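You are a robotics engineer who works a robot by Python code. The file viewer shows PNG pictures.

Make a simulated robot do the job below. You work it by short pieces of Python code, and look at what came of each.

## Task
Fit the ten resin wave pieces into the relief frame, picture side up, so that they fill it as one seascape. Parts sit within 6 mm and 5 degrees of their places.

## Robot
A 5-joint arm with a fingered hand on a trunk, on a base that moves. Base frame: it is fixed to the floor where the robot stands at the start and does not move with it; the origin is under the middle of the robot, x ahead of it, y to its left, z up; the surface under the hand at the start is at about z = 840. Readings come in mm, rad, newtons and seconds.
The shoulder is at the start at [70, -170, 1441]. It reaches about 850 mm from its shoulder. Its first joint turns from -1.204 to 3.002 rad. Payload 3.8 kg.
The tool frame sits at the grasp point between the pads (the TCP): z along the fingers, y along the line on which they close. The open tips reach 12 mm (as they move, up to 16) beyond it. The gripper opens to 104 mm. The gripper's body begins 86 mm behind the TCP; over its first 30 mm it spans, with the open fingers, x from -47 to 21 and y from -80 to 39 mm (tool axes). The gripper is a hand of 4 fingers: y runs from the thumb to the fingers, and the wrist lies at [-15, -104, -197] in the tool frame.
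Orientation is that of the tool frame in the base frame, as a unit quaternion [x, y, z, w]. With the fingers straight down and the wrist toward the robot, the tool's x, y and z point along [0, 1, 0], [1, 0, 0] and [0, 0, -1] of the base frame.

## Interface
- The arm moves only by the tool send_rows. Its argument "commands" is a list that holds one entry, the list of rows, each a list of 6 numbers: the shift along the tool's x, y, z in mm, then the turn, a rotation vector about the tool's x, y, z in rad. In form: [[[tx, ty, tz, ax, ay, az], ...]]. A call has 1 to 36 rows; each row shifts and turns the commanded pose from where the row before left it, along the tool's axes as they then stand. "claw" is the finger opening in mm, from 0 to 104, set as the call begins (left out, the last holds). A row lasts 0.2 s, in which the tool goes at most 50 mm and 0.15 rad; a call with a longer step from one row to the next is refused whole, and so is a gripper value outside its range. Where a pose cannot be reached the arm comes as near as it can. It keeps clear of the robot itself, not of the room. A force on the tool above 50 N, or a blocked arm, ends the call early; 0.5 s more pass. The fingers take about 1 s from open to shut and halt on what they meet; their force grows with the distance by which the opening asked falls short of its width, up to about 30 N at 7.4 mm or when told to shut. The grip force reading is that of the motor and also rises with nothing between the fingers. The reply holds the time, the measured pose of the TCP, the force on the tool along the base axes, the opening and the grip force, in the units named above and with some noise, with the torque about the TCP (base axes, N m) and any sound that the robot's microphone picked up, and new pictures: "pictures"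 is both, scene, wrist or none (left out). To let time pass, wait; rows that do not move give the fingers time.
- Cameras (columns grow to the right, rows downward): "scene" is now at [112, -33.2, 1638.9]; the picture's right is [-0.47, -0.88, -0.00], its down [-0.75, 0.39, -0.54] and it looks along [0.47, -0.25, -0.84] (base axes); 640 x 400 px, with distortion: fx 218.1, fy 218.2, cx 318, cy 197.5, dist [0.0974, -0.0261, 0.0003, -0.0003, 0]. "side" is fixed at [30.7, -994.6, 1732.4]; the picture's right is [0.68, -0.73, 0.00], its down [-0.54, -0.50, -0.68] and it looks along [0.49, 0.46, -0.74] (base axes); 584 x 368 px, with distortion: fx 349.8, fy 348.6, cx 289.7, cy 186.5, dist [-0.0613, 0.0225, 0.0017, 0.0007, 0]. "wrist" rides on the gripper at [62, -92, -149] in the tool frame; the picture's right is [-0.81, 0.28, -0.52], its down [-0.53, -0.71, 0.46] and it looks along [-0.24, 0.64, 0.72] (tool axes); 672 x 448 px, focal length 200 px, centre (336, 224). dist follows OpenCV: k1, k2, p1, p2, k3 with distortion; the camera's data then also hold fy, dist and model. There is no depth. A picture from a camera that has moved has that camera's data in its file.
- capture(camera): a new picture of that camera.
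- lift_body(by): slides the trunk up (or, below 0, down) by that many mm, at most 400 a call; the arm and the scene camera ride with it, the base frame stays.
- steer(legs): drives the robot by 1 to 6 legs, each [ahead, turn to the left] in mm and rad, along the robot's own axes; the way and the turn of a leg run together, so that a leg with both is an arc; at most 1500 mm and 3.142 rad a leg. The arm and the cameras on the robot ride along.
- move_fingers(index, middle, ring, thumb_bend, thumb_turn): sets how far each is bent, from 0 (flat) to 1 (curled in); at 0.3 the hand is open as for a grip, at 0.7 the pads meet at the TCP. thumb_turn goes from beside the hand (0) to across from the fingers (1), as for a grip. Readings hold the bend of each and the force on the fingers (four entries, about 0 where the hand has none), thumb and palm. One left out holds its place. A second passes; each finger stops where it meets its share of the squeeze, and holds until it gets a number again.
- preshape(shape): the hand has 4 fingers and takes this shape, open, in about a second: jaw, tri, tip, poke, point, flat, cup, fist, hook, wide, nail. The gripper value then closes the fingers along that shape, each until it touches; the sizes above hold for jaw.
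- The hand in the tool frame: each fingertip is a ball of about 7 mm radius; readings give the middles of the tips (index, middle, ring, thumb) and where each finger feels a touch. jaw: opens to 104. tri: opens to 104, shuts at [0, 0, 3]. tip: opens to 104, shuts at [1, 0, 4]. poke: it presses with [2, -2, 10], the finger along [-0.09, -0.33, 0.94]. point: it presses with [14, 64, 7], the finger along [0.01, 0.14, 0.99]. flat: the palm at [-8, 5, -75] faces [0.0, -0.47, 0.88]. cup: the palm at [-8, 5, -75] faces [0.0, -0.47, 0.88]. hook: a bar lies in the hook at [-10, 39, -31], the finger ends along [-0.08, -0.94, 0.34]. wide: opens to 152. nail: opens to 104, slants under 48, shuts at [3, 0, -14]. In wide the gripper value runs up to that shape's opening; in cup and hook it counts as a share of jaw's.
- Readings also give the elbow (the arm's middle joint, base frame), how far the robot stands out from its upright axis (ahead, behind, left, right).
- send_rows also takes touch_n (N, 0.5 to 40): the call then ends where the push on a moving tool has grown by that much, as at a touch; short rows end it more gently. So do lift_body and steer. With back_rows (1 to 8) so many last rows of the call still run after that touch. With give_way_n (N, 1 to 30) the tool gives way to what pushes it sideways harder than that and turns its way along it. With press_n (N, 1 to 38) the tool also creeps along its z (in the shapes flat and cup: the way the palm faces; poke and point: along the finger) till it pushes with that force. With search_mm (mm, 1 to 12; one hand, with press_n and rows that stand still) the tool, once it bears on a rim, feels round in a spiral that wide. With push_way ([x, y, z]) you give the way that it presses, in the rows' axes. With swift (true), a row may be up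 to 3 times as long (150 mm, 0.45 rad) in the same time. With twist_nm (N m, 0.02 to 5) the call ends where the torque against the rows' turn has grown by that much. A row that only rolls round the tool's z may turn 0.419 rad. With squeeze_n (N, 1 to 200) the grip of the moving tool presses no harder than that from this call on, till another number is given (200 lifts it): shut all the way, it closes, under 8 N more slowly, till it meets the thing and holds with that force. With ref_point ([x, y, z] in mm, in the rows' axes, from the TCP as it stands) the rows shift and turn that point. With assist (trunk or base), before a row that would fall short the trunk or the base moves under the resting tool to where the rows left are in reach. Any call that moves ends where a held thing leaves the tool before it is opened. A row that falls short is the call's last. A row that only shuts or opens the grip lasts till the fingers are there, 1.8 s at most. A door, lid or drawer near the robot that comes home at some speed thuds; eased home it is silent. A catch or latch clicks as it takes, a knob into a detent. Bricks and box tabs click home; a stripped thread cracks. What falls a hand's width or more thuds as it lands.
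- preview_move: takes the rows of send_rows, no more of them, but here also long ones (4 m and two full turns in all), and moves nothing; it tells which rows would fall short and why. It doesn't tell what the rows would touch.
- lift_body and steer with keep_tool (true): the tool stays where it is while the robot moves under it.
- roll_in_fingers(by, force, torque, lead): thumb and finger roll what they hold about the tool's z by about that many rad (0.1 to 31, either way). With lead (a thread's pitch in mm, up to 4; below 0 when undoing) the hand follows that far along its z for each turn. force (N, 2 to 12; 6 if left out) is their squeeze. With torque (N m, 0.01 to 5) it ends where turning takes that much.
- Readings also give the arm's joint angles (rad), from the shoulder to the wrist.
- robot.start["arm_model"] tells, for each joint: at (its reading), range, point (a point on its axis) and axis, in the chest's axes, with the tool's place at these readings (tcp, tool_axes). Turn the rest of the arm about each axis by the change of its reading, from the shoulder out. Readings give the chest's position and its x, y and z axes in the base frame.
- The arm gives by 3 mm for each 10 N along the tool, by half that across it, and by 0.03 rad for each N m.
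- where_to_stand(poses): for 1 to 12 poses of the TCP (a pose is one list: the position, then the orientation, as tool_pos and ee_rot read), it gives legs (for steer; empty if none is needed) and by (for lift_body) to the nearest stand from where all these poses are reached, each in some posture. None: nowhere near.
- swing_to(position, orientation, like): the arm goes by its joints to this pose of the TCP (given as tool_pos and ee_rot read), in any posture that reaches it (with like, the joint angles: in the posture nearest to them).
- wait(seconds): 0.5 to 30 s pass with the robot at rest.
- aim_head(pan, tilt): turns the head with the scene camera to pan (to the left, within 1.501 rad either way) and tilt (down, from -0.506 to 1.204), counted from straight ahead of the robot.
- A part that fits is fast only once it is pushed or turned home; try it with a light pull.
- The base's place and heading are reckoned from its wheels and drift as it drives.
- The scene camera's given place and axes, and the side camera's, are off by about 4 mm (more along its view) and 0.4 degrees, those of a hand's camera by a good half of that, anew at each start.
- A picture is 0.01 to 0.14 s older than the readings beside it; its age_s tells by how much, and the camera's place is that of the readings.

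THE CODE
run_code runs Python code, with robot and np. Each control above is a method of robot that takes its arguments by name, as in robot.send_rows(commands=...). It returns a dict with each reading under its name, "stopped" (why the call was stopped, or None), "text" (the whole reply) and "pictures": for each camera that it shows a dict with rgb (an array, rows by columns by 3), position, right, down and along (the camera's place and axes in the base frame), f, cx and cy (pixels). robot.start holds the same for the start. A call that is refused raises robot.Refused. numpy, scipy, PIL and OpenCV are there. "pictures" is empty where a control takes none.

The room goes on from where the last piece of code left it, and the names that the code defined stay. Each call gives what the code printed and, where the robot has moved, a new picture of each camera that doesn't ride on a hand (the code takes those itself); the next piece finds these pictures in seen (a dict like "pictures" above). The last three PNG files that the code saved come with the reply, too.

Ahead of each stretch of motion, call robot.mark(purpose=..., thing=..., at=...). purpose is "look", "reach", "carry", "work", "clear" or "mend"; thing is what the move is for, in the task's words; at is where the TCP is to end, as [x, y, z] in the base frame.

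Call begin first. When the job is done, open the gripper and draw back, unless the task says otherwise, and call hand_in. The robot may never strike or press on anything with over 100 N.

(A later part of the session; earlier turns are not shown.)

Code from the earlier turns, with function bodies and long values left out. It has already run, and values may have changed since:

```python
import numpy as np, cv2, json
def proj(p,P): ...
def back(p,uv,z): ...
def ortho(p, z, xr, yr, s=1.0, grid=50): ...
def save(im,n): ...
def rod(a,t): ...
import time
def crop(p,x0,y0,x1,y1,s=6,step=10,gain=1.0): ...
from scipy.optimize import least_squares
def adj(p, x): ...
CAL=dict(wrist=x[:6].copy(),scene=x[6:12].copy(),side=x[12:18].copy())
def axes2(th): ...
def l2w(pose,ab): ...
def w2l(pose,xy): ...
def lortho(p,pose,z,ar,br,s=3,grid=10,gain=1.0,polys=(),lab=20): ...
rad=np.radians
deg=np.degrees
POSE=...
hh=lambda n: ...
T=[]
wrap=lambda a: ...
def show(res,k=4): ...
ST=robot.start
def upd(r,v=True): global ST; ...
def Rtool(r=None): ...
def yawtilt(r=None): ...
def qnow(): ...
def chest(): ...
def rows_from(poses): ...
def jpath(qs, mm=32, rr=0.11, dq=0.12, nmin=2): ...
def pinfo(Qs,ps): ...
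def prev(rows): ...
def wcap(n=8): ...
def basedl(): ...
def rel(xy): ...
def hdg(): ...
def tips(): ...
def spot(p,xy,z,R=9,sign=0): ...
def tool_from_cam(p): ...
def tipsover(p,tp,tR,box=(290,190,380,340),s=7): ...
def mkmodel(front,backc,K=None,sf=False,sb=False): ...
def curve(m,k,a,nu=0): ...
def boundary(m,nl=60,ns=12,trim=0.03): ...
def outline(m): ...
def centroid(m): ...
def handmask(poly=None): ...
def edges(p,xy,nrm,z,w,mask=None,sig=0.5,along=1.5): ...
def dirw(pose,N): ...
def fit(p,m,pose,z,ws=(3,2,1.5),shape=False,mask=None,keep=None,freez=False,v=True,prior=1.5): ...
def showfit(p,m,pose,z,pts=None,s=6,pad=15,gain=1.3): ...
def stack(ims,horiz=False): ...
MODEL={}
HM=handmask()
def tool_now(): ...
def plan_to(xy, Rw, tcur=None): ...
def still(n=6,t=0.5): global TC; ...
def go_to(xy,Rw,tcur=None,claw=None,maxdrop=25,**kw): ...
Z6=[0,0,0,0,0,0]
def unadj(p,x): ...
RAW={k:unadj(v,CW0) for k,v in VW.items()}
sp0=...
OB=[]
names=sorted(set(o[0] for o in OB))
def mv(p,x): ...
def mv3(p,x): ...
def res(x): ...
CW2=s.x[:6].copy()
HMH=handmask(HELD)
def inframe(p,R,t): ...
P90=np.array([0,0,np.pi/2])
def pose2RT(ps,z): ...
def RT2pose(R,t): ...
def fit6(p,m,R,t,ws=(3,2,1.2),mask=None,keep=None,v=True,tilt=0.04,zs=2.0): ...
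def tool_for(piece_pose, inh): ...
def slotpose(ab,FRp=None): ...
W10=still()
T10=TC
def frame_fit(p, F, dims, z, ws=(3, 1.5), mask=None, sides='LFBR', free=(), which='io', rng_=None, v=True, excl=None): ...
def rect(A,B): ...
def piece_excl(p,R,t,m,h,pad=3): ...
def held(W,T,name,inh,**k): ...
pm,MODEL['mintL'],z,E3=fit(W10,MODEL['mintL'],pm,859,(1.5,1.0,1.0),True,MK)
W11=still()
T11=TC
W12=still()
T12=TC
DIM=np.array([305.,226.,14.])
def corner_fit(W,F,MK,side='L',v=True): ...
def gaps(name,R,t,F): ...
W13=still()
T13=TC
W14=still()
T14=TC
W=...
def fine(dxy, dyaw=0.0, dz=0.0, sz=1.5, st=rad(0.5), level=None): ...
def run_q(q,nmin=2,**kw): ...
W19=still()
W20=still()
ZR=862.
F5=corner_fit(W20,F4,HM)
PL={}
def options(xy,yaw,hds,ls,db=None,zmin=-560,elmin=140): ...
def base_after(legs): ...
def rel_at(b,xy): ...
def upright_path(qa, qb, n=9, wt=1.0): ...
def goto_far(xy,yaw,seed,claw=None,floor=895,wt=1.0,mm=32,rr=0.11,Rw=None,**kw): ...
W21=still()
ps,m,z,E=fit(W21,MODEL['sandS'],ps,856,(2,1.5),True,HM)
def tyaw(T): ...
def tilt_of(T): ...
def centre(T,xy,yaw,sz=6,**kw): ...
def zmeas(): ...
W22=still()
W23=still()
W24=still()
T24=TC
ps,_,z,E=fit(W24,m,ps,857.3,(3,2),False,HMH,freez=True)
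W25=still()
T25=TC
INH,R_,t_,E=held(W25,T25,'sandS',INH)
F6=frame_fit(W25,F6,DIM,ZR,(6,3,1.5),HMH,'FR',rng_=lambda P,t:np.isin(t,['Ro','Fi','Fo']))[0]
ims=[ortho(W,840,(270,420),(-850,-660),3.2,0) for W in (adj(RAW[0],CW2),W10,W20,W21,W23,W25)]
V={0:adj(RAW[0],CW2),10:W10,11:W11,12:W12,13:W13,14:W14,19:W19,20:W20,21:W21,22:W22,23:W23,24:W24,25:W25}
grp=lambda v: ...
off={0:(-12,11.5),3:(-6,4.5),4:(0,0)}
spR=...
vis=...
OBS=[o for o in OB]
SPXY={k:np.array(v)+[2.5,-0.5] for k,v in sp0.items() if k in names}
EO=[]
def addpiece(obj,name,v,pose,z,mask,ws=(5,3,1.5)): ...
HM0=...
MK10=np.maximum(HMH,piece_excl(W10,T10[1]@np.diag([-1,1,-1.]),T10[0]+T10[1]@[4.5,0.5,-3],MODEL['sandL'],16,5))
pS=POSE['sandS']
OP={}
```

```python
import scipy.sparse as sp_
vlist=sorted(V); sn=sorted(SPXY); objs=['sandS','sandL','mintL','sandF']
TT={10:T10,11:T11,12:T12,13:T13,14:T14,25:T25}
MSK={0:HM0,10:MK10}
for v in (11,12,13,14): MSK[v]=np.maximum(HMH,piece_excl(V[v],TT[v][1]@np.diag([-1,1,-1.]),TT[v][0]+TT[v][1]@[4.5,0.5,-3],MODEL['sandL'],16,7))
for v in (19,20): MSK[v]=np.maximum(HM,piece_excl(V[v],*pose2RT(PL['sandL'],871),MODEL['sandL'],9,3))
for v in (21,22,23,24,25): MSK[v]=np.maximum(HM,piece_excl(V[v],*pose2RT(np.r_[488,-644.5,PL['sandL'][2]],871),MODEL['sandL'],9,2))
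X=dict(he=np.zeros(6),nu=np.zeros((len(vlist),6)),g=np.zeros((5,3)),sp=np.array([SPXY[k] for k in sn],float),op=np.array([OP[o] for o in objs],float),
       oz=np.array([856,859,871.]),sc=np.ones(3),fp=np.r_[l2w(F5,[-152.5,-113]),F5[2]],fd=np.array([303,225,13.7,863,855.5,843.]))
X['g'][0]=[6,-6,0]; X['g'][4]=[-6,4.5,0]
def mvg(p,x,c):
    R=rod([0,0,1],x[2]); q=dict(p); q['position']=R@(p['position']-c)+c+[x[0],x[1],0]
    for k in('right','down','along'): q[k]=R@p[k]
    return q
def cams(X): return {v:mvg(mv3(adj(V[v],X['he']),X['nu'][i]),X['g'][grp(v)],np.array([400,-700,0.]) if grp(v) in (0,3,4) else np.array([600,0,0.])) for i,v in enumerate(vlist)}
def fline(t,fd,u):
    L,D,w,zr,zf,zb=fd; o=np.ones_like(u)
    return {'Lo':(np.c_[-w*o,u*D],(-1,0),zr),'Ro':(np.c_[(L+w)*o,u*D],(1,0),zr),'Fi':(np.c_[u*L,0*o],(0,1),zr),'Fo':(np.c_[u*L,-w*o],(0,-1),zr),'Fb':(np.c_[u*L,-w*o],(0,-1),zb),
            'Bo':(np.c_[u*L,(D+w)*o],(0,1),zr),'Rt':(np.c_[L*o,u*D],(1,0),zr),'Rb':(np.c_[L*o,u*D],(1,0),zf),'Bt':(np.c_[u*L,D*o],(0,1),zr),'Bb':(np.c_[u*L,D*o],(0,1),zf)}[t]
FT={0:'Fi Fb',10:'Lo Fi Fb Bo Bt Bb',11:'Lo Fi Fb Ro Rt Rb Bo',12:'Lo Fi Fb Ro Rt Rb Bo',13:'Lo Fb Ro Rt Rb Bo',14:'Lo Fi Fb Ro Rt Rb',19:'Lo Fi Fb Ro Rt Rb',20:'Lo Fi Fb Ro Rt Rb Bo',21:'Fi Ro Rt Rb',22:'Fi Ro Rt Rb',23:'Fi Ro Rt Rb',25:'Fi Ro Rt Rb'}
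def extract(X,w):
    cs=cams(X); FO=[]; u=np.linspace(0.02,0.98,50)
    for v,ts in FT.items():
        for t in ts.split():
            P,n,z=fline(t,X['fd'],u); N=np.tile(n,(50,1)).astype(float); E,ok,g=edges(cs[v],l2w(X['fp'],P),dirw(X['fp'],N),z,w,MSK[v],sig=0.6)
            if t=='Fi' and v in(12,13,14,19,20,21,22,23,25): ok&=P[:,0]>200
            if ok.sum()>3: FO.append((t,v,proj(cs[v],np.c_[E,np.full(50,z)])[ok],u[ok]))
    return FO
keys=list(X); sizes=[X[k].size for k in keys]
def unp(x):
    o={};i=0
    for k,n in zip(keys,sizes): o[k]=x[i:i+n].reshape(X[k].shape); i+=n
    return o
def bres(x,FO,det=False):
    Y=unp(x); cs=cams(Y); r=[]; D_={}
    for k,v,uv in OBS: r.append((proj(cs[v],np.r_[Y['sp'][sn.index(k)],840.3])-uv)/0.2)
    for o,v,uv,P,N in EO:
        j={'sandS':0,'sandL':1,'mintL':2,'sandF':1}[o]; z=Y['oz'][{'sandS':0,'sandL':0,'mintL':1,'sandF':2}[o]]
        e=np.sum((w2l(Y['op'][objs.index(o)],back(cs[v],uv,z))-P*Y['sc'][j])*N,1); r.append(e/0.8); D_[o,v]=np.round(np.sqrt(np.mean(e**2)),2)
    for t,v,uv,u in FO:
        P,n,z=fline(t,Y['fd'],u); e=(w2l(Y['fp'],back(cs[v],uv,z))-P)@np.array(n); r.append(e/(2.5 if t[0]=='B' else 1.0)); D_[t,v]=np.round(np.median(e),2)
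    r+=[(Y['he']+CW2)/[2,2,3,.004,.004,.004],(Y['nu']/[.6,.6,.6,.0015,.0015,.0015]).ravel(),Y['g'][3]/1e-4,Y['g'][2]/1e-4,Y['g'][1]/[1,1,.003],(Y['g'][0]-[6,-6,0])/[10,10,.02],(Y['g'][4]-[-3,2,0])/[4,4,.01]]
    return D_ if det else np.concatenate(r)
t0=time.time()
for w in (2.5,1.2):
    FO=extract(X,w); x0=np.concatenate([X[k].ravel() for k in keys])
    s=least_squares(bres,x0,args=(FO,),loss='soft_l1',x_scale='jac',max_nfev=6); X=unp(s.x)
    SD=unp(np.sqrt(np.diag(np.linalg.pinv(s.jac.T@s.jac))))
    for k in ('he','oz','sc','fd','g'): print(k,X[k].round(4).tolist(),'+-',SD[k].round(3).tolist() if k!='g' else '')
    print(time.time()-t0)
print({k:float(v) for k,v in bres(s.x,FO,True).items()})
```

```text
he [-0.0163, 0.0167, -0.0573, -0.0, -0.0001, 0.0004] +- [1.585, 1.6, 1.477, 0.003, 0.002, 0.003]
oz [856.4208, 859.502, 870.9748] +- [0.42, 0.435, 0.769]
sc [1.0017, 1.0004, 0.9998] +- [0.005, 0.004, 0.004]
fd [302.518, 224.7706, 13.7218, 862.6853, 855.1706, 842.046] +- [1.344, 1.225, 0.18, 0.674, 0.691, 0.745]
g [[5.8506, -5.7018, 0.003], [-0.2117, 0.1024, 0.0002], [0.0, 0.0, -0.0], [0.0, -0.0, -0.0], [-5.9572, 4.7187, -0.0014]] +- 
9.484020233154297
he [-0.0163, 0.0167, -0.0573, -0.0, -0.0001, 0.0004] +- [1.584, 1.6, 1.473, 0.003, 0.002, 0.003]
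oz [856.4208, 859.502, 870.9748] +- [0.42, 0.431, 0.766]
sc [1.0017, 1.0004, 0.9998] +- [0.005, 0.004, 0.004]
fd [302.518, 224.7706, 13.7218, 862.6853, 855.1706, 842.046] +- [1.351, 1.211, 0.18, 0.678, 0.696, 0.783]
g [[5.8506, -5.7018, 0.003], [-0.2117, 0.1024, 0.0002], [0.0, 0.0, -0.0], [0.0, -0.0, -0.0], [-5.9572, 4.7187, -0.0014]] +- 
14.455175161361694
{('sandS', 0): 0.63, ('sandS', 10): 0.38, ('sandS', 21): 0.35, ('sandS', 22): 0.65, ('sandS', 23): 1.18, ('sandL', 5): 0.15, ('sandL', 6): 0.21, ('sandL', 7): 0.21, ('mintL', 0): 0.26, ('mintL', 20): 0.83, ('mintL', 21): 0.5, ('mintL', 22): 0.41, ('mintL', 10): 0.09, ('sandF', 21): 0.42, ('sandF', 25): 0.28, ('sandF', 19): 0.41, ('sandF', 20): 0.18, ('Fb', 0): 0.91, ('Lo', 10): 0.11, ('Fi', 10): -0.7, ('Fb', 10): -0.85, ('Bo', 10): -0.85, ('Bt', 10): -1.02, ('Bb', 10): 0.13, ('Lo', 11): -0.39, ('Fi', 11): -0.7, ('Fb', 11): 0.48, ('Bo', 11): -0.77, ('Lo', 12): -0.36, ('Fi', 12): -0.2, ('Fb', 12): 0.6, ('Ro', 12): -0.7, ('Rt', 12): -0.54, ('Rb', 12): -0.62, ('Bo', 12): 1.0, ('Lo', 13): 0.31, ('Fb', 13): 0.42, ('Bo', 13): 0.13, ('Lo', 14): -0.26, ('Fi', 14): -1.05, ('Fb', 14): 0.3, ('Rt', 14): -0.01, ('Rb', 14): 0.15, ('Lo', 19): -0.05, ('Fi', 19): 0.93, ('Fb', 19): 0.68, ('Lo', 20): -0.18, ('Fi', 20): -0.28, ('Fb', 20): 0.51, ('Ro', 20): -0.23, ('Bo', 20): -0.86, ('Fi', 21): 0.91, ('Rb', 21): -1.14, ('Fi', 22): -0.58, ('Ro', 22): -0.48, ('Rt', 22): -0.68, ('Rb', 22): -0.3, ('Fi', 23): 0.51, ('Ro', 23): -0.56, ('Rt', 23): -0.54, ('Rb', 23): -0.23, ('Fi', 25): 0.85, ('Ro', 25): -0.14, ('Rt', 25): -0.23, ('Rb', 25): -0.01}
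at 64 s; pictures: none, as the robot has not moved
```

```python
def gn(x,FO,n=4):
    for it in range(n):
        r=bres(x,FO); J=np.zeros((len(r),len(x)))
        for i in range(len(x)):
            d=np.zeros(len(x)); d[i]=1e-5; J[:,i]=(bres(x+d,FO)-r)/1e-5
        for k in range(6):
            rr=r if k==0 else r+J@dx
            w=1/np.sqrt(1+rr**2); A=J.T@(J*w[:,None]); dx=-np.linalg.solve(A+1e-9*np.eye(len(x)),J.T@(w*r))
        x=x+dx
    return x,np.sqrt(np.diag(np.linalg.inv(A+1e-9*np.eye(len(x)))))
for w in (2.5,1.5,1.2):
    FO=extract(X,w); x,sd=gn(np.concatenate([X[k].ravel() for k in keys]),FO,2); X=unp(x); SD=unp(sd)
for k in ('he','oz','sc','fd','g'): print(k,X[k].round(4).tolist(),'+-',SD[k].round(3).tolist() if k!='g' else '')
print({k:float(v) for k,v in bres(x,FO,True).items()})
print(X['nu']*[1,1,1,1e3,1e3,1e3])
```

```text
he [2.9724, -0.2595, -0.0343, -0.0, 0.0036, 0.0021] +- [1.539, 1.383, 1.296, 0.001, 0.001, 0.001]
oz [857.6632, 860.9214, 872.8741] +- [0.231, 0.27, 0.654]
sc [1.008, 1.006, 1.003] +- [0.003, 0.002, 0.002]
fd [301.6851, 225.721, 13.7703, 864.4856, 857.2449, 841.9307] +- [0.805, 0.826, 0.119, 0.489, 0.498, 0.449]
g [[3.107, -4.3903, 0.0059], [-0.6232, -0.5864, 0.0001], [0.0, -0.0, -0.0], [0.0, 0.0, 0.0], [-3.2001, 2.2866, -0.0002]] +- 
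{('sandS', 0): 0.25, ('sandS', 10): 0.36, ('sandS', 21): 0.2, ('sandS', 22): 0.22, ('sandS', 23): 0.25, ('sandL', 5): 0.09, ('sandL', 6): 0.11, ('sandL', 7): 0.12, ('mintL', 0): 0.25, ('mintL', 20): 0.17, ('mintL', 21): 0.33, ('mintL', 22): 0.37, ('mintL', 10): 0.09, ('sandF', 21): 0.11, ('sandF', 25): 0.09, ('sandF', 19): 0.16, ('sandF', 20): 0.13, ('Fb', 0): -0.05, ('Lo', 10): -0.05, ('Fb', 10): -0.68, ('Bo', 10): 0.02, ('Bt', 10): -0.78, ('Bb', 10): 0.48, ('Lo', 11): 0.04, ('Fi', 11): -0.46, ('Fb', 11): 0.19, ('Ro', 11): -0.01, ('Rt', 11): 0.22, ('Rb', 11): -0.09, ('Bo', 11): 0.23, ('Lo', 12): -0.04, ('Fi', 12): 0.48, ('Fb', 12): 0.2, ('Ro', 12): -0.05, ('Rt', 12): 0.15, ('Rb', 12): -0.3, ('Bo', 12): 0.38, ('Lo', 13): 0.06, ('Fb', 13): 0.02, ('Ro', 13): -0.04, ('Rt', 13): 0.17, ('Rb', 13): -0.26, ('Bo', 13): 0.03, ('Lo', 14): 0.03, ('Fi', 14): -0.55, ('Fb', 14): -0.19, ('Rt', 14): 0.24, ('Rb', 14): -0.12, ('Lo', 19): -0.07, ('Fi', 19): 1.3, ('Fb', 19): 0.28, ('Lo', 20): 0.09, ('Fi', 20): -0.13, ('Fb', 20): 0.56, ('Ro', 20): -0.26, ('Rt', 20): 0.26, ('Rb', 20): -0.12, ('Bo', 20): -0.37, ('Fi', 21): 0.51, ('Ro', 21): -0.13, ('Rt', 21): 0.09, ('Rb', 21): 0.1, ('Fi', 22): 0.87, ('Ro', 22): -0.07, ('Rt', 22): 0.12, ('Rb', 22): 0.1, ('Fi', 23): -0.05, ('Ro', 23): -0.16, ('Rt', 23): 0.03, ('Rb', 23): -0.02, ('Fi', 25): 0.92, ('Ro', 25): -0.1, ('Rt', 25): 0.05, ('Rb', 25): 0.07}
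[[-0.01   0.006  0.591  0.233 -1.014  0.02 ]
 [-0.201 -0.191  0.527 -0.456  0.295 -0.086]
 [-0.49  -0.233  0.428 -0.018  0.409 -0.829]
 [ 0.912 -0.89  -0.259 -0.467 -0.573 -1.123]
 [ 0.15   0.324 -0.462  1.231 -0.637  0.609]
 [-0.265  0.134  0.809 -0.362 -0.284 -0.7  ]
 [-1.985 -0.165  1.011 -0.517 -0.824  1.294]
 [ 0.874  0.68   1.592  1.422  0.453 -2.009]
 [ 0.479  0.466 -0.308  0.013  0.373  0.824]
 [ 0.403 -1.213 -0.081 -1.151 -0.141  1.306]
 [ 0.032 -0.03  -0.276 -0.178  0.779  4.11 ]
 [-0.022 -0.046  0.175  1.806 -2.483 -1.522]
 [-0.714  0.601  1.134  0.034 -0.124 -0.266]
 [ 0.02  -1.178 -0.311  0.632  1.277 -0.664]
 [ 0.275  0.344 -0.516  1.053  1.293  0.769]
 [-0.456  0.609 -0.65   0.293 -1.397 -0.045]
 [-0.323  0.25  -0.879  0.756  0.008  0.008]
 [ 0.475 -0.577 -1.525 -0.563 -0.765 -0.062]]
at 64 s; pictures: none, as the robot has not moved
```

```python
HE=X['he'].copy(); CAL['wrist']=CW2+HE
def rescale(m,s): return {k:v*s for k,v in m.items()}
MODEL['sandS']=rescale(MODEL['sandS'],X['sc'][0]); MODEL['sandL']=rescale(MODEL['sandL'],X['sc'][1]); MODEL['mintL']=rescale(MODEL['mintL'],X['sc'][2])
H=dict(sand=17.8,mint=20.9,teal=24,blue=27,navy=30); ZR=864.5; ZF=855.1; DIM=np.array([302,225.7,13.75])
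CS=cams(X)
for v,mk in ((0,HM0),(10,MK10),(23,handmask([(330,200),(345,262),(300,297),(299,320),(335,333),(372,314),(400,280)]))):
    ps,m_,z,E=fit(CS[v],MODEL['sandS'],X['op'][0],857.7,(1.5,1.2),True,mk,prior=3); print(v,m_['a'].round(1),m_['b'].round(1),m_['f'].round(1))
FG=np.r_[l2w(X['fp'],[DIM[0]/2,DIM[1]/2]),X['fp'][2]]
print('sandL in frame',w2l(FG,l2w(X['op'][3],outline(MODEL['sandL'])[[0,49,52,101]])).round(1),DIM/2)
W25n=adj(W25,HE); INH,R_,t_,E=held(W25n,T25,'sandS',INH); print(INH[1])
FR=np.r_[FG[:2]-X['g'][4][:2],FG[2]]
xy,Rw=tool_for(slotpose((DIM[0]/2-0.7-56.4,-DIM[1]/2+2+25.1)),INH)
robot.mark(purpose='carry',thing='short sand wave piece',at=[float(xy[0]),float(xy[1]),876])
goto_far(xy,0,[0.226,0.605,1.135,-1.123,1.171],Rw=Rw,floor=897,rr=0.09)
W26=still(); T26=TC; INH,R_,t_,E=held(W26,T26,'sandS',INH); print(INH[1])
save(crop(W26,0,0,672,448,2,0,1.2),'c2.png')
```

```text
fit [ 305.9 -755.4] -114.75 z 857.7 n 127 med|r| 0.08 L [113.2]
0 [-56.6  56.6] [24.6 18.2 13.8 16.2 22.9 24.2] [-24.7]
fit [ 305.2 -755.3] -114.65 z 857.7 n 89 med|r| 0.06 L [113.]
10 [-56.5  56.5] [24.2 17.8 13.5 16.4 22.9 25.7] [-24.9]
fit [ 306.2 -755.9] -114.8 z 857.7 n 65 med|r| 0.06 L [112.6]
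23 [-56.3  56.3] [24.  18.3 13.6 16.1 22.4 26.1] [-25.1]
sandL in frame [[-151.  -112.4]
 [  37.9 -109.5]
 [  37.2  -60.2]
 [-151.6  -72.4]] [151.    112.85    6.875]
fit6 [ 309.  -753.9  918.9] th 244.19 tilt a,b [-1.08 -4.1 ] n 42 med 0.13
[-3.051  3.727 -2.423]
[ 0.255  0.603  1.086 -1.093  1.149] {'z': -527, 'sv': np.float64(0.149), 'mg': np.float64(0.91), 'el': 264}
rows 30 z -543 -557 -527 -527 tilt 2.8 sv 0.126 ymin -590
t 70.4 stop None tcp [461.8, -791.3, 932.7] yaw/tilt [-8.6, -0.16, 0.01] F [0.7, -0.4, -0.9] w 32.0 16.2 base [-246.4, -959.0, 1.08] chestz 1457.9
fit6 [ 462.5 -792.3  936.7] th -9.68 tilt a,b [-1.99 -1.61] n 48 med 0.07
[-1.811  1.929 -5.806]
at 71 s; pictures: scene, side, c2.png
```

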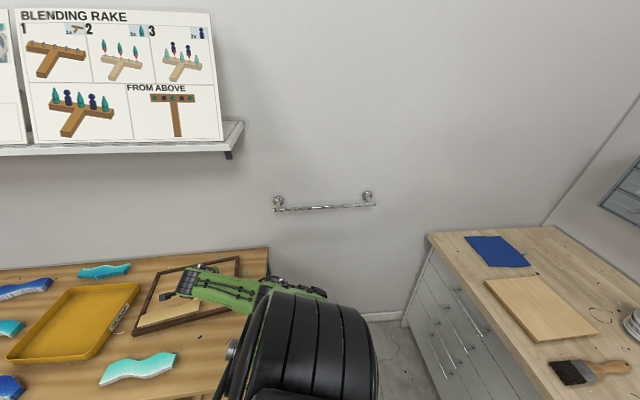

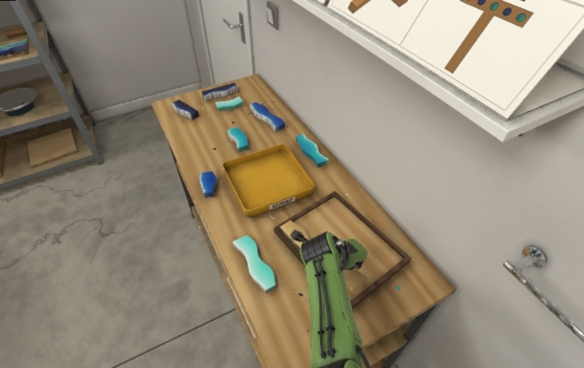

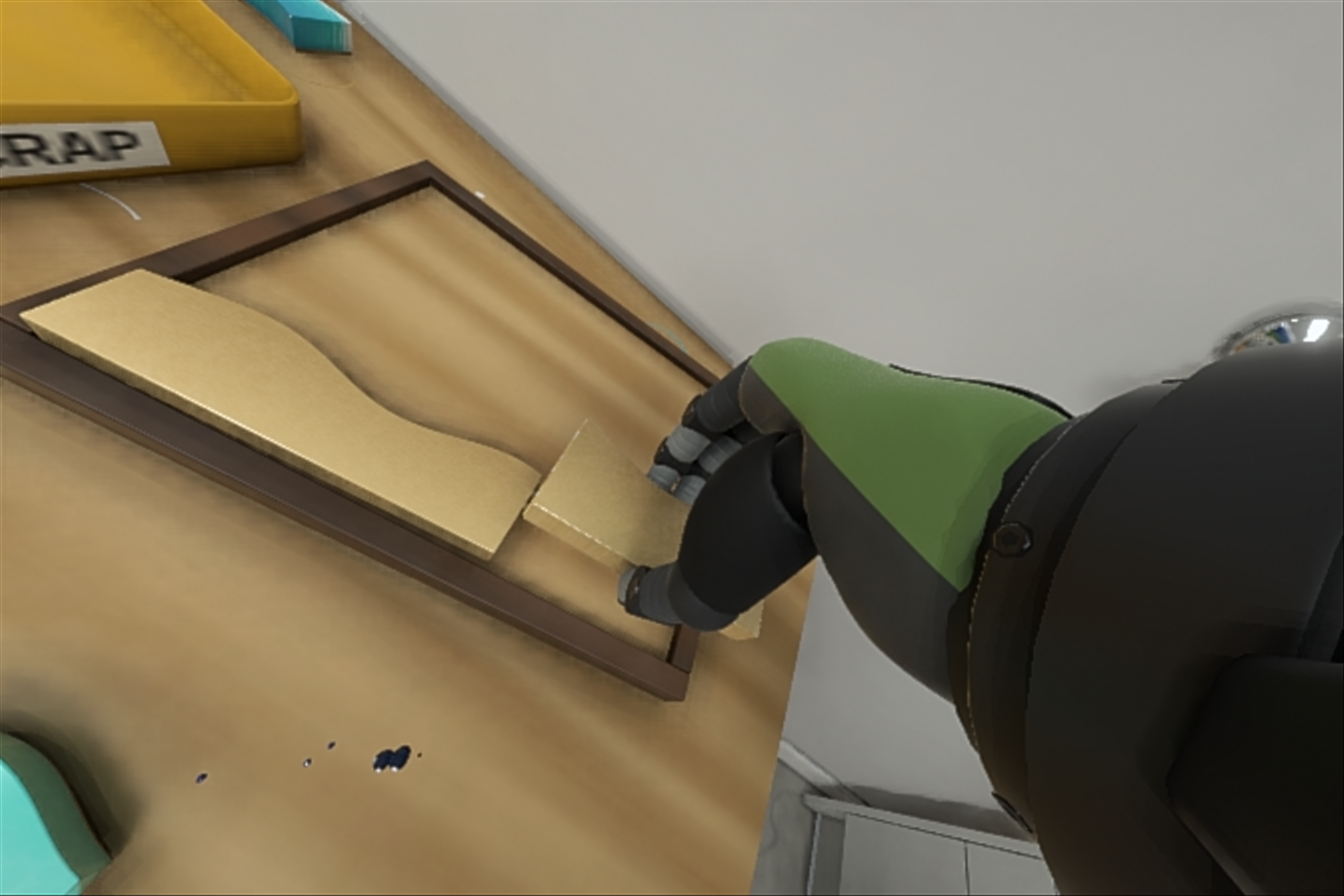

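```python
from scipy.spatial import cKDTree
def sdist(m,ab):
    P,N=boundary(m,300,80,0); i=cKDTree(P).query(ab)[1]; d=ab-P[i]; a=np.clip(ab[:,0],*m['a'])
    ins=(ab[:,0]>m['a'][0])&(ab[:,0]<m['a'][1])&(ab[:,1]>curve(m,'f',a))&(ab[:,1]<curve(m,'b',a))
    return np.where(ins,-np.abs(np.sum(d*N[i],1)),np.linalg.norm(d,axis=1))
def topz(n): return ZF+hh(n)
def tolocal(F,ps): return np.r_[w2l(F,ps[:2]),wrap(ps[2]-F[2])]
def toworld(F,lp): return np.r_[l2w(F,lp[:2]),F[2]+lp[2]]
def fit_frame(W,F,MK,ws=(3,1.5,1.2),v=True):
    F=np.array(F,float); u=np.linspace(0.02,0.98,60); fd=[DIM[0],DIM[1],DIM[2],ZR,857.2,842]; c0=DIM[:2]/2
    for w in ws:
        obs=[]; cl=w2l(F,W['position'])
        for t,o in (('Lo',0),('Ro',0),('Fb',-0.2),('Fi',0),('Bo',0)):
            P,n,z=fline(t,fd,u); P=P-c0; N=np.tile(n,(60,1)).astype(float)
            if t=='Lo' and cl[0]<-165: continue
            E,ok,g=edges(W,l2w(F,P),dirw(F,N),z,w,MK,sig=0.6); dist=np.linalg.norm(P-cl,axis=1)
            sg=(0.4+(dist/220)**2)*(2 if t in('Fb','Fi') else 1)
            if ok.sum()>2: obs.append((t,E[ok],P[ok],N[ok],sg[ok]))
        def rs(x): return np.concatenate([np.sum((w2l(F+x*[1,1,.01],E)-P)*N,1)/sg for t,E,P,N,sg in obs]+[x/10])
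        s=least_squares(rs,np.zeros(3),loss='cauchy'); F=F+s.x*[1,1,.01]
    if v: print('frame',F[:2].round(1),round(deg(F[2]),2),{t:(len(E),round(float(np.median(np.sum((w2l(F,E)-P)*N,1))),2)) for t,E,P,N,sg in obs})
    return F
LOC={'sandL':tolocal(FG,X['op'][3])}
def survey(W,F,base_mask,heldp=None,ws=(3,1.5,1.2),fws=(3,1.5,1.2),v=True):
    # frame and placed pieces in one picture; returns the frame pose and the pieces' world poses
    MK=base_mask.copy()
    if heldp is not None: MK=np.maximum(MK,piece_excl(W,heldp[1],heldp[2],MODEL[heldp[0]],hh(heldp[0])-1,2))
    M2=MK.copy()
    for n,lp in LOC.items(): M2=np.maximum(M2,piece_excl(W,*pose2RT(toworld(F,lp),topz(n)),MODEL[n],topz(n)-ZR,1))
    F=fit_frame(W,F,M2,fws,v); out={}
    for n,lp in LOC.items():
        ps,_,z,E=fit(W,MODEL[n],toworld(F,lp),topz(n),ws,False,MK,v=False); out[n]=ps
        l=tolocal(F,ps)
        if v: print('  ',n,l[:2].round(1),round(deg(l[2]),2),'n',len(E),'moved',(l-lp)[:2].round(1),round(deg(l[2]-lp[2]),2))
    return F,out
def report(name,R,t,F,nb):
    m=MODEL[name]; P,N=boundary(m,40,8,0); seg={'front':slice(0,40),'right':slice(40,48),'back':slice(48,88),'left':slice(88,96)}
    for z,lab in ((0,'top'),(-hh(name)+2,'bot')):
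        Pw=np.c_[P,np.full(len(P),z)]@R.T+t; L=w2l(F,Pw)
        d=np.min([L[:,0]+DIM[0]/2,DIM[0]/2-L[:,0]],0); dv=np.min([L[:,1]+DIM[1]/2,DIM[1]/2-L[:,1]],0); s=''
        for k,sl in seg.items():
            dd=(d if k in('left','right') else dv)[sl]
            for n,ps in nb.items():
                if (n[:4]==name[:4])==(k in('left','right')): dd=np.minimum(dd,sdist(MODEL[n],w2l(ps,Pw[sl])))
            if dd.min()<12: s+=f" {k} {dd[np.linspace(0,len(dd)-1,7 if len(dd)>8 else 2).astype(int)].round(1)}"
        print('  ',lab,s,'z',Pw[[0,39],2].round(1))
def overlay(W,F,z,items,ar,br,s=5):
    return lortho(W,F,z,ar,br,s,gain=1.4,polys=[rect(DIM[0]/2,DIM[1]/2)]+[w2l(F,l2w(ps,outline(MODEL[n]))) for n,ps in items])
def look(name,inh,F,zin=None,**k):
    global W,T
    W=still(); T=TC
    if zin is not None: inh=(inh[0],np.r_[inh[1][:2],zin])
    inh,R,t,E=held(W,T,name,inh,tilt=0.025,zs=0.7 if zin is not None else 2); print('  inh',inh[1].round(1),'tcp',T[0].round(1),'F',ST['ft_force'])
    F,nb=survey(W,F,HMH,(name,R,t),**k); report(name,R,t,F,nb); return inh,R,t,F,nb,E
FR,nb=survey(W26,FR,HMH,('sandS',R_,t_),fws=(5,3,1.5))
upd(robot.lift_body(by=float(892-zmeas())))
INH,R_,t_,FR,nb,E=look('sandS',INH,FR,-3.5)
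save(stack([showfit(inframe(W,R_,t_),MODEL['sandS'],P90,0,E,s=8),overlay(W,FR,topz('sandL'),nb.items(),(-20,175),(-135,-40),6)]),'c1.png')
```

```text
frame [ 559.4 -714.9] -9.57 {'Lo': (58, 0.06), 'Fb': (60, -0.15), 'Fi': (44, -0.1), 'Bo': (48, -1.2)}
   sandL [-58.2 -87.5] 1.27 n 134 moved [-1.1  0.7] 0.41
t 72.0 stop None tcp [461.9, -789.9, 892.9] yaw/tilt [-8.6, 0.0, 0.0] F [-0.5, -0.8, -1.9] w 32.7 15.7 base [-246.4, -959.0, 1.08] chestz 1416.9
fit6 [ 463.  -793.8  897.9] th -9.79 tilt a,b [-1.67 -0.84] n 50 med 0.06
  inh [-2.1  2.3 -5.2] tcp [ 461.1 -791.3  892.7] F [0.5, 0.9, -1.1]
frame [ 560.3 -715.3] -9.6 {'Lo': (48, 0.12), 'Fb': (56, 0.01), 'Fi': (12, -0.56), 'Bo': (42, 0.78)}
   sandL [-58.2 -87.6] 1.32 n 117 moved [-1.1  0.6] 0.45
   top  front [5.1 5.1 5.  4.9 4.9 4.8 4.8] right [1.1 1. ] left [1.5 0.3] z [899.9 896.6]
   bot  front [4.9 4.8 4.8 4.7 4.6 4.6 4.5] right [1.6 1.4] left [ 1.  -0.2] z [884.1 880.8]
at 73 s; pictures: scene, side, c1.png
```

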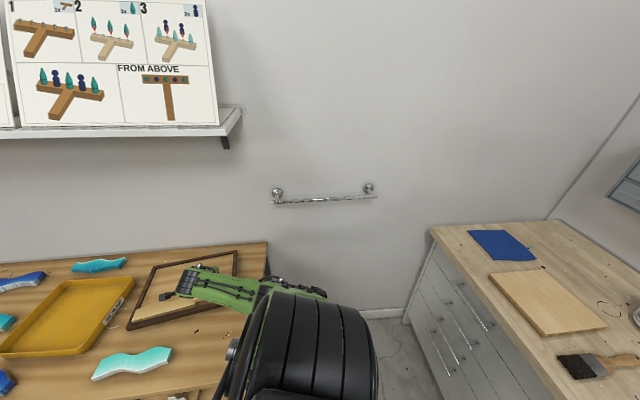

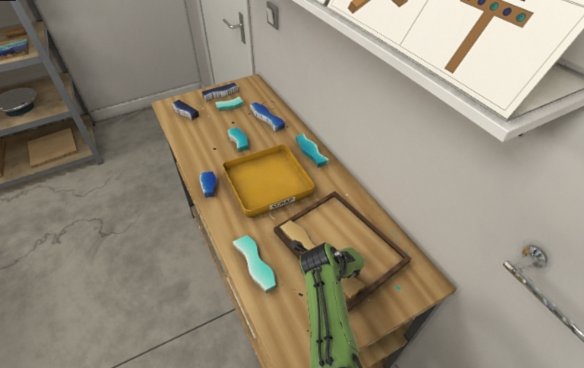

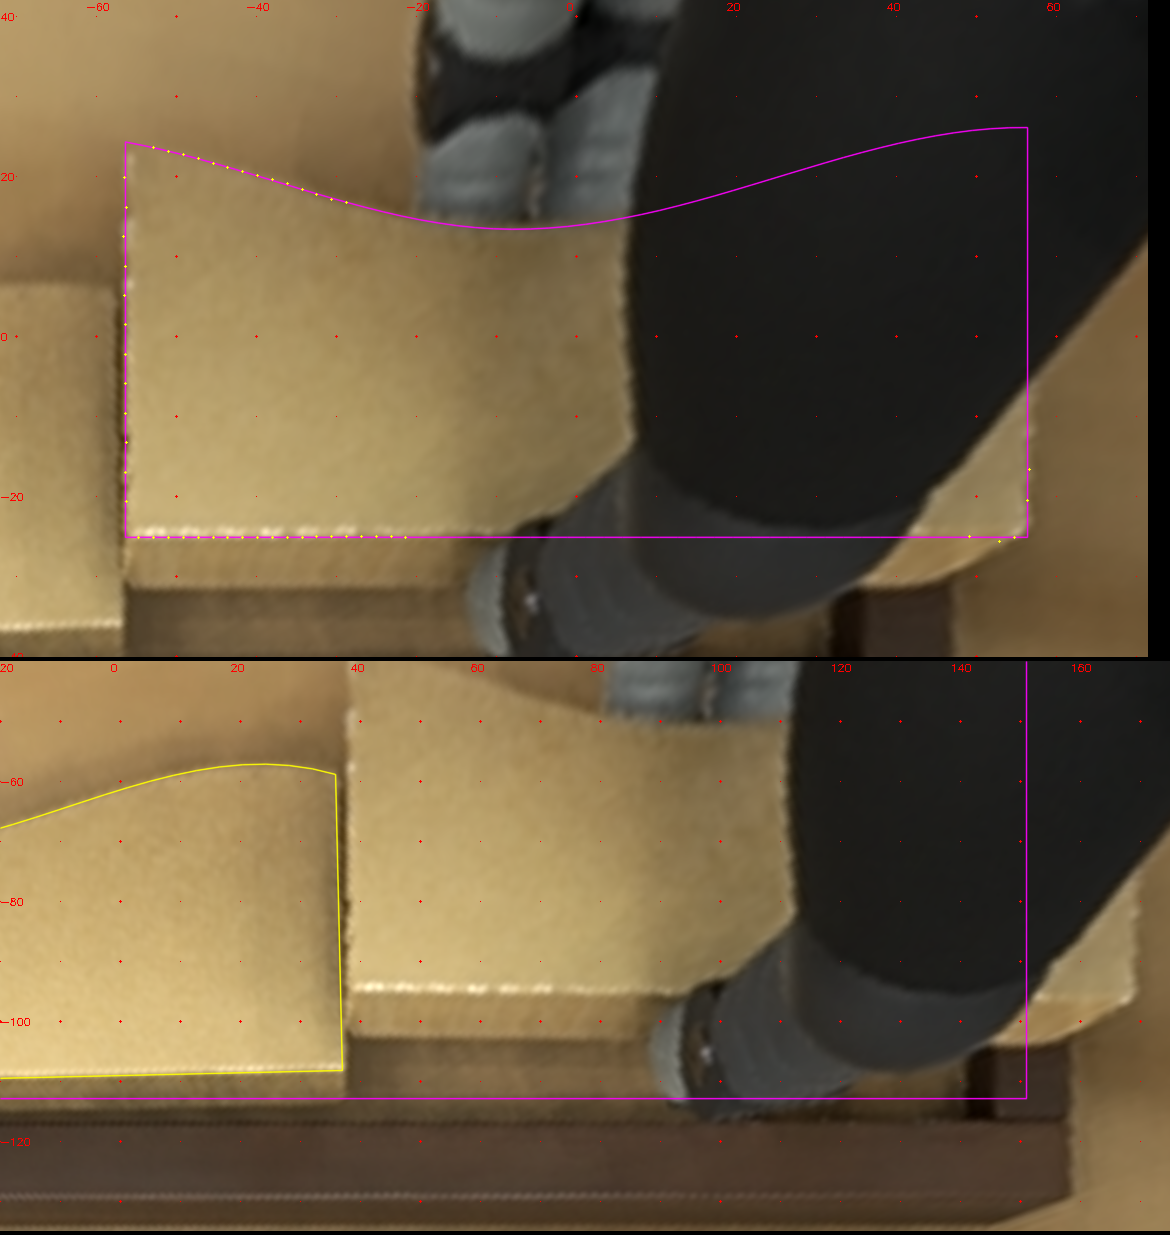

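```python
HELD=[(672,165),(535,200),(445,178),(400,164),(372,173),(343,192),(326,210),(321,232),(335,246),(340,256),(337,279),(307,280),(306,303),(335,315),(356,317),(370,310),(410,279),(425,318),(472,352),(486,402),(516,448),(672,448)]
HMH=handmask(HELD)
def nudge(da,db,dth=0.,dz=0.,sz=1.0,**kw):
    ea,eb=axes2(FR[2]); return run_q(fine(da*ea+db*eb,rad(dth),dz,sz=sz),**kw)
nudge(0.5,-3.2,0.5,-3)
INH,R_,t_,FR,nb,E=look('sandS',INH,FR,-4.5)
save(crop(W,230,190,400,345,7,10,1.5),'c1.png')
```

```text
fine dz -3.0 tilt [ 0.06 -0.01] xy err [-0. -0.]
t 73.3 stop None tcp [457.2, -791.1, 888.7] yaw/tilt [-8.11, -0.01, -0.16] F [0.0, -0.4, -0.7] w 32.7 16.2 base [-246.4, -959.0, 1.08] chestz 1416.9
fit6 [ 460.5 -792.8  894.5] th -9.27 tilt a,b [-1.6  -0.59] n 57 med 0.06
  inh [-2.1  2.3 -5.2] tcp [ 458.5 -790.4  889.3] F [-0.1, -0.2, -1.5]
frame [ 561.6 -714.7] -9.58 {'Lo': (51, 0.11), 'Fb': (57, 0.05), 'Fi': (9, -0.87), 'Bo': (47, 0.85)}
   sandL [-58.3 -87.8] 1.3 n 119 moved [-1.2  0.5] 0.44
   top  front [0.8 0.9 1.  1.1 1.2 1.3 1.4] right [0.6 0.9] left [1.5 3.8] z [896.4 893.2]
   bot  front [0.6 0.7 0.9 1.  1.1 1.2 1.3] right [1.1 1.4] left [1.  3.9] z [880.6 877.4]
at 74 s; pictures: scene, side, c1.png
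```

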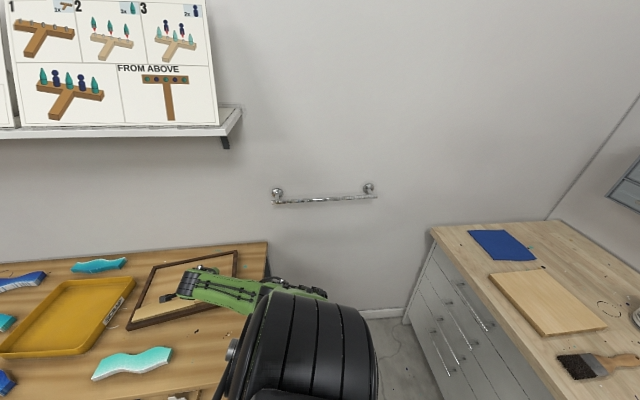

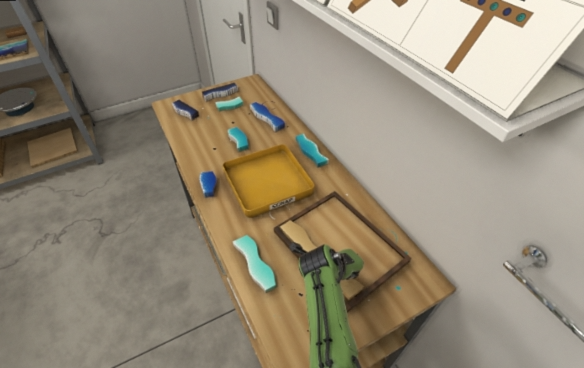

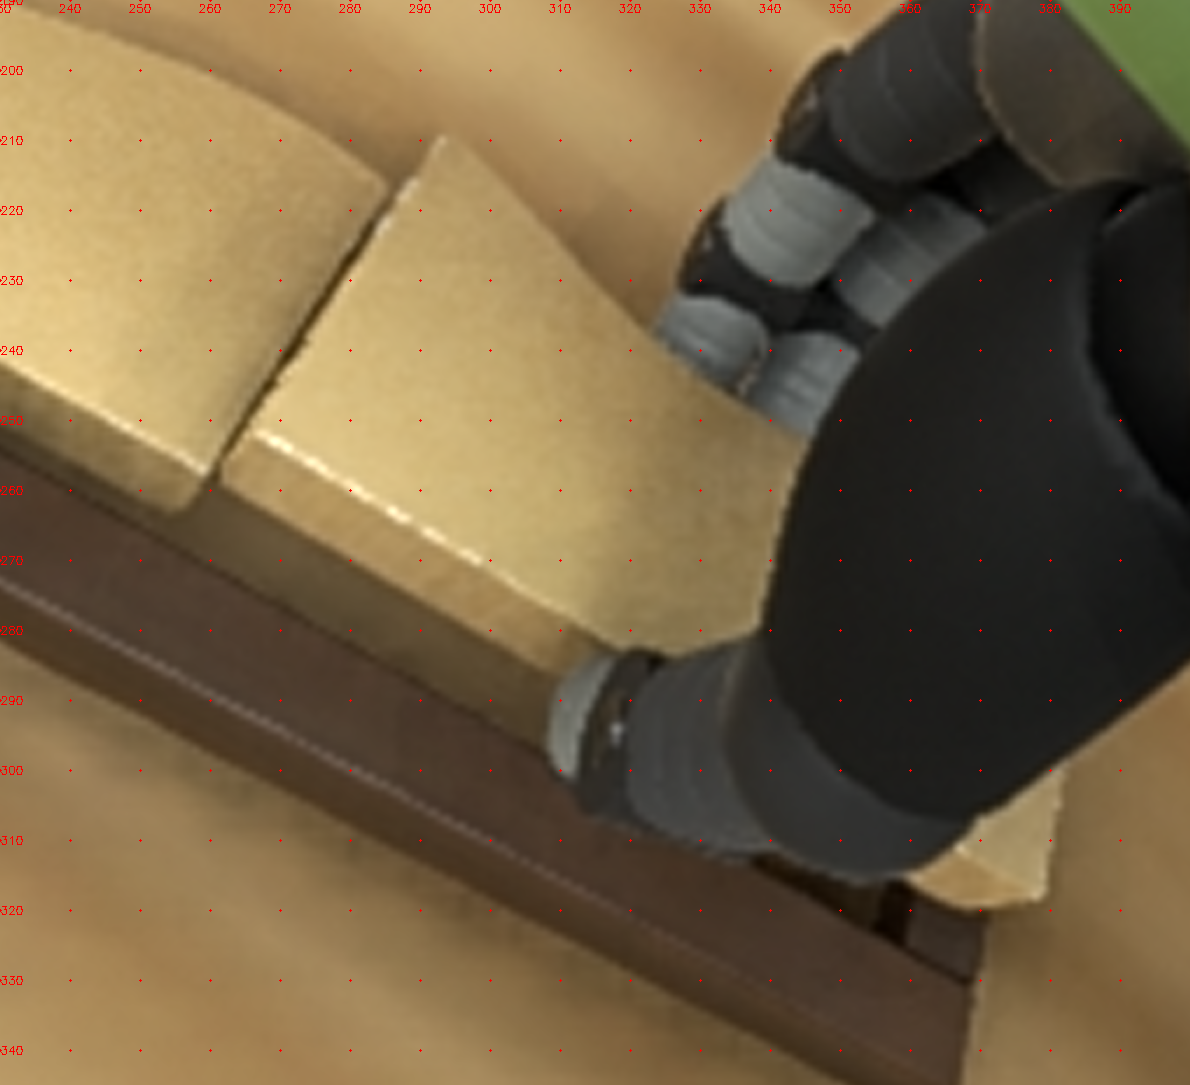

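```python
upd(robot.lift_body(by=float(875.8-zmeas()),touch_n=3))
INH,R_,t_,FR,nb,E=look('sandS',INH,FR,-4.8)
save(crop(W,230,190,400,345,7,10,1.5),'c1.png')
```

```text
t 75.2 stop None tcp [459.2, -790.8, 875.2] yaw/tilt [-8.11, -0.01, -0.16] F [0.9, -0.5, -0.7] w 33.0 15.7 base [-246.4, -959.0, 1.08] chestz 1405.8
fit6 [ 459.6 -793.5  880.7] th -9.7 tilt a,b [-1.23 -0.65] n 56 med 0.04
  inh [-2.6  2.6 -4.9] tcp [ 457.4 -790.6  875.9] F [0.1, -0.3, -0.8]
frame [ 560.7 -715.1] -9.54 {'Lo': (47, 0.08), 'Fb': (56, 0.1), 'Bo': (54, 0.66)}
   sandL [-58.7 -87.7] 1.27 n 115 moved [-1.6  0.6] 0.4
   top  front [1.3 1.2 1.1 1.1 1.  1.  0.9] right [0.6 0.4] left [2.3 3.5] z [882.2 879.8]
   bot  front [1.1 1.  1.  0.9 0.9 0.8 0.8] right [0.9 0.8] left [2.  3.6] z [866.4 864. ]
at 76 s; pictures: scene, side, c1.png
```

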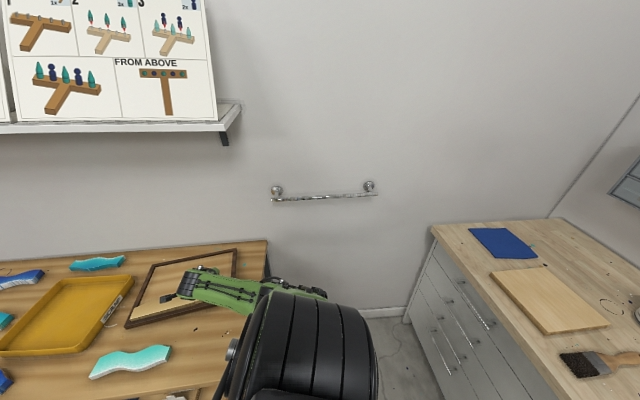

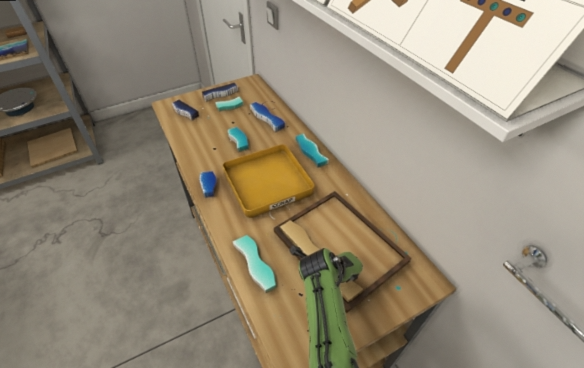

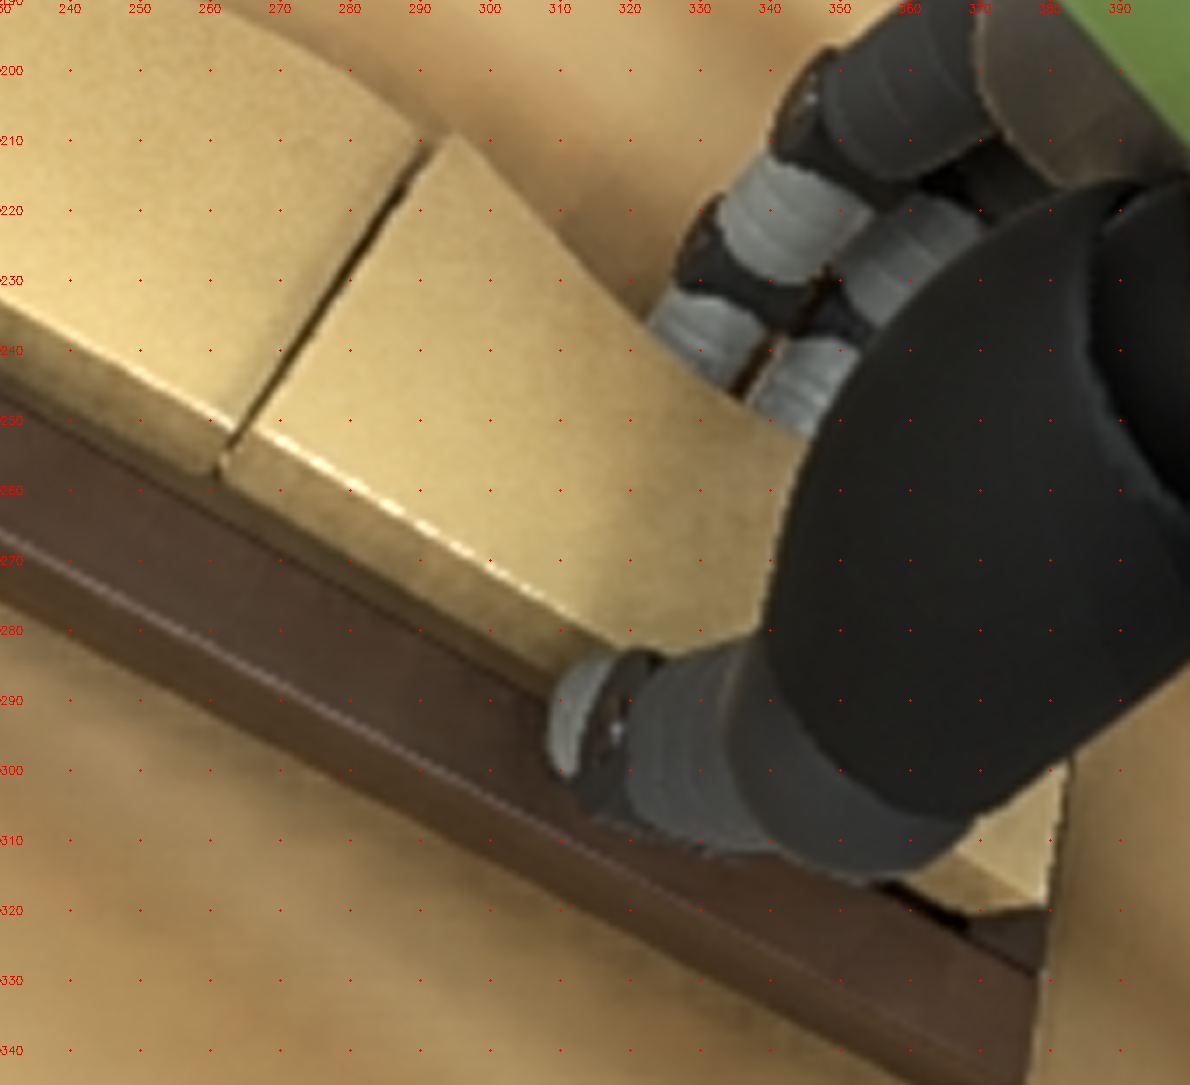

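```python
def release(name,R,t,claw,up,at=None):
    global W,T,FR
    robot.mark(purpose='clear',thing=LABEL[name],at=[float(v) for v in np.array(ST['tool_pos'])+[0,0,up]])
    upd(robot.send_rows(commands=[[Z6]],claw=claw))
    W=still(); T=TC; ps=RT2pose(R,t)
    R2,t2,E=fit6(W,MODEL[name],*pose2RT(ps,topz(name)),(3,2,1.2),HM,zs=3)
    print('  top should be',topz(name)); LOC[name]=tolocal(FR,RT2pose(R2,t2)); return R2,t2
LABEL=dict(sandL='long sand wave piece',sandS='short sand wave piece',mintL='long mint wave piece',mintS='short mint wave piece',tealL='long teal wave piece',tealS='short teal wave piece',blueL='long blue wave piece',blueS='short blue wave piece',navyA='long navy wave piece',navyB='short navy wave piece')
LOC['sandL']=tolocal(FR,nb['sandL'])
R2,t2=release('sandS',R_,t_,50,65)
save(crop(W,230,190,400,345,7,10,1.5),'c1.png')
```

```text
t 77.1 stop None tcp [459.5, -791.4, 876.6] yaw/tilt [-8.11, -0.01, -0.16] F [-0.9, -0.5, 0.0] w 49.8 0.1 base [-246.4, -959.0, 1.08] chestz 1405.9
fit6 [ 461.6 -793.4  872.4] th -9.11 tilt a,b [-0.76  0.09] n 61 med 0.04
  top should be 872.9
at 78 s; pictures: scene, side, c1.png
```

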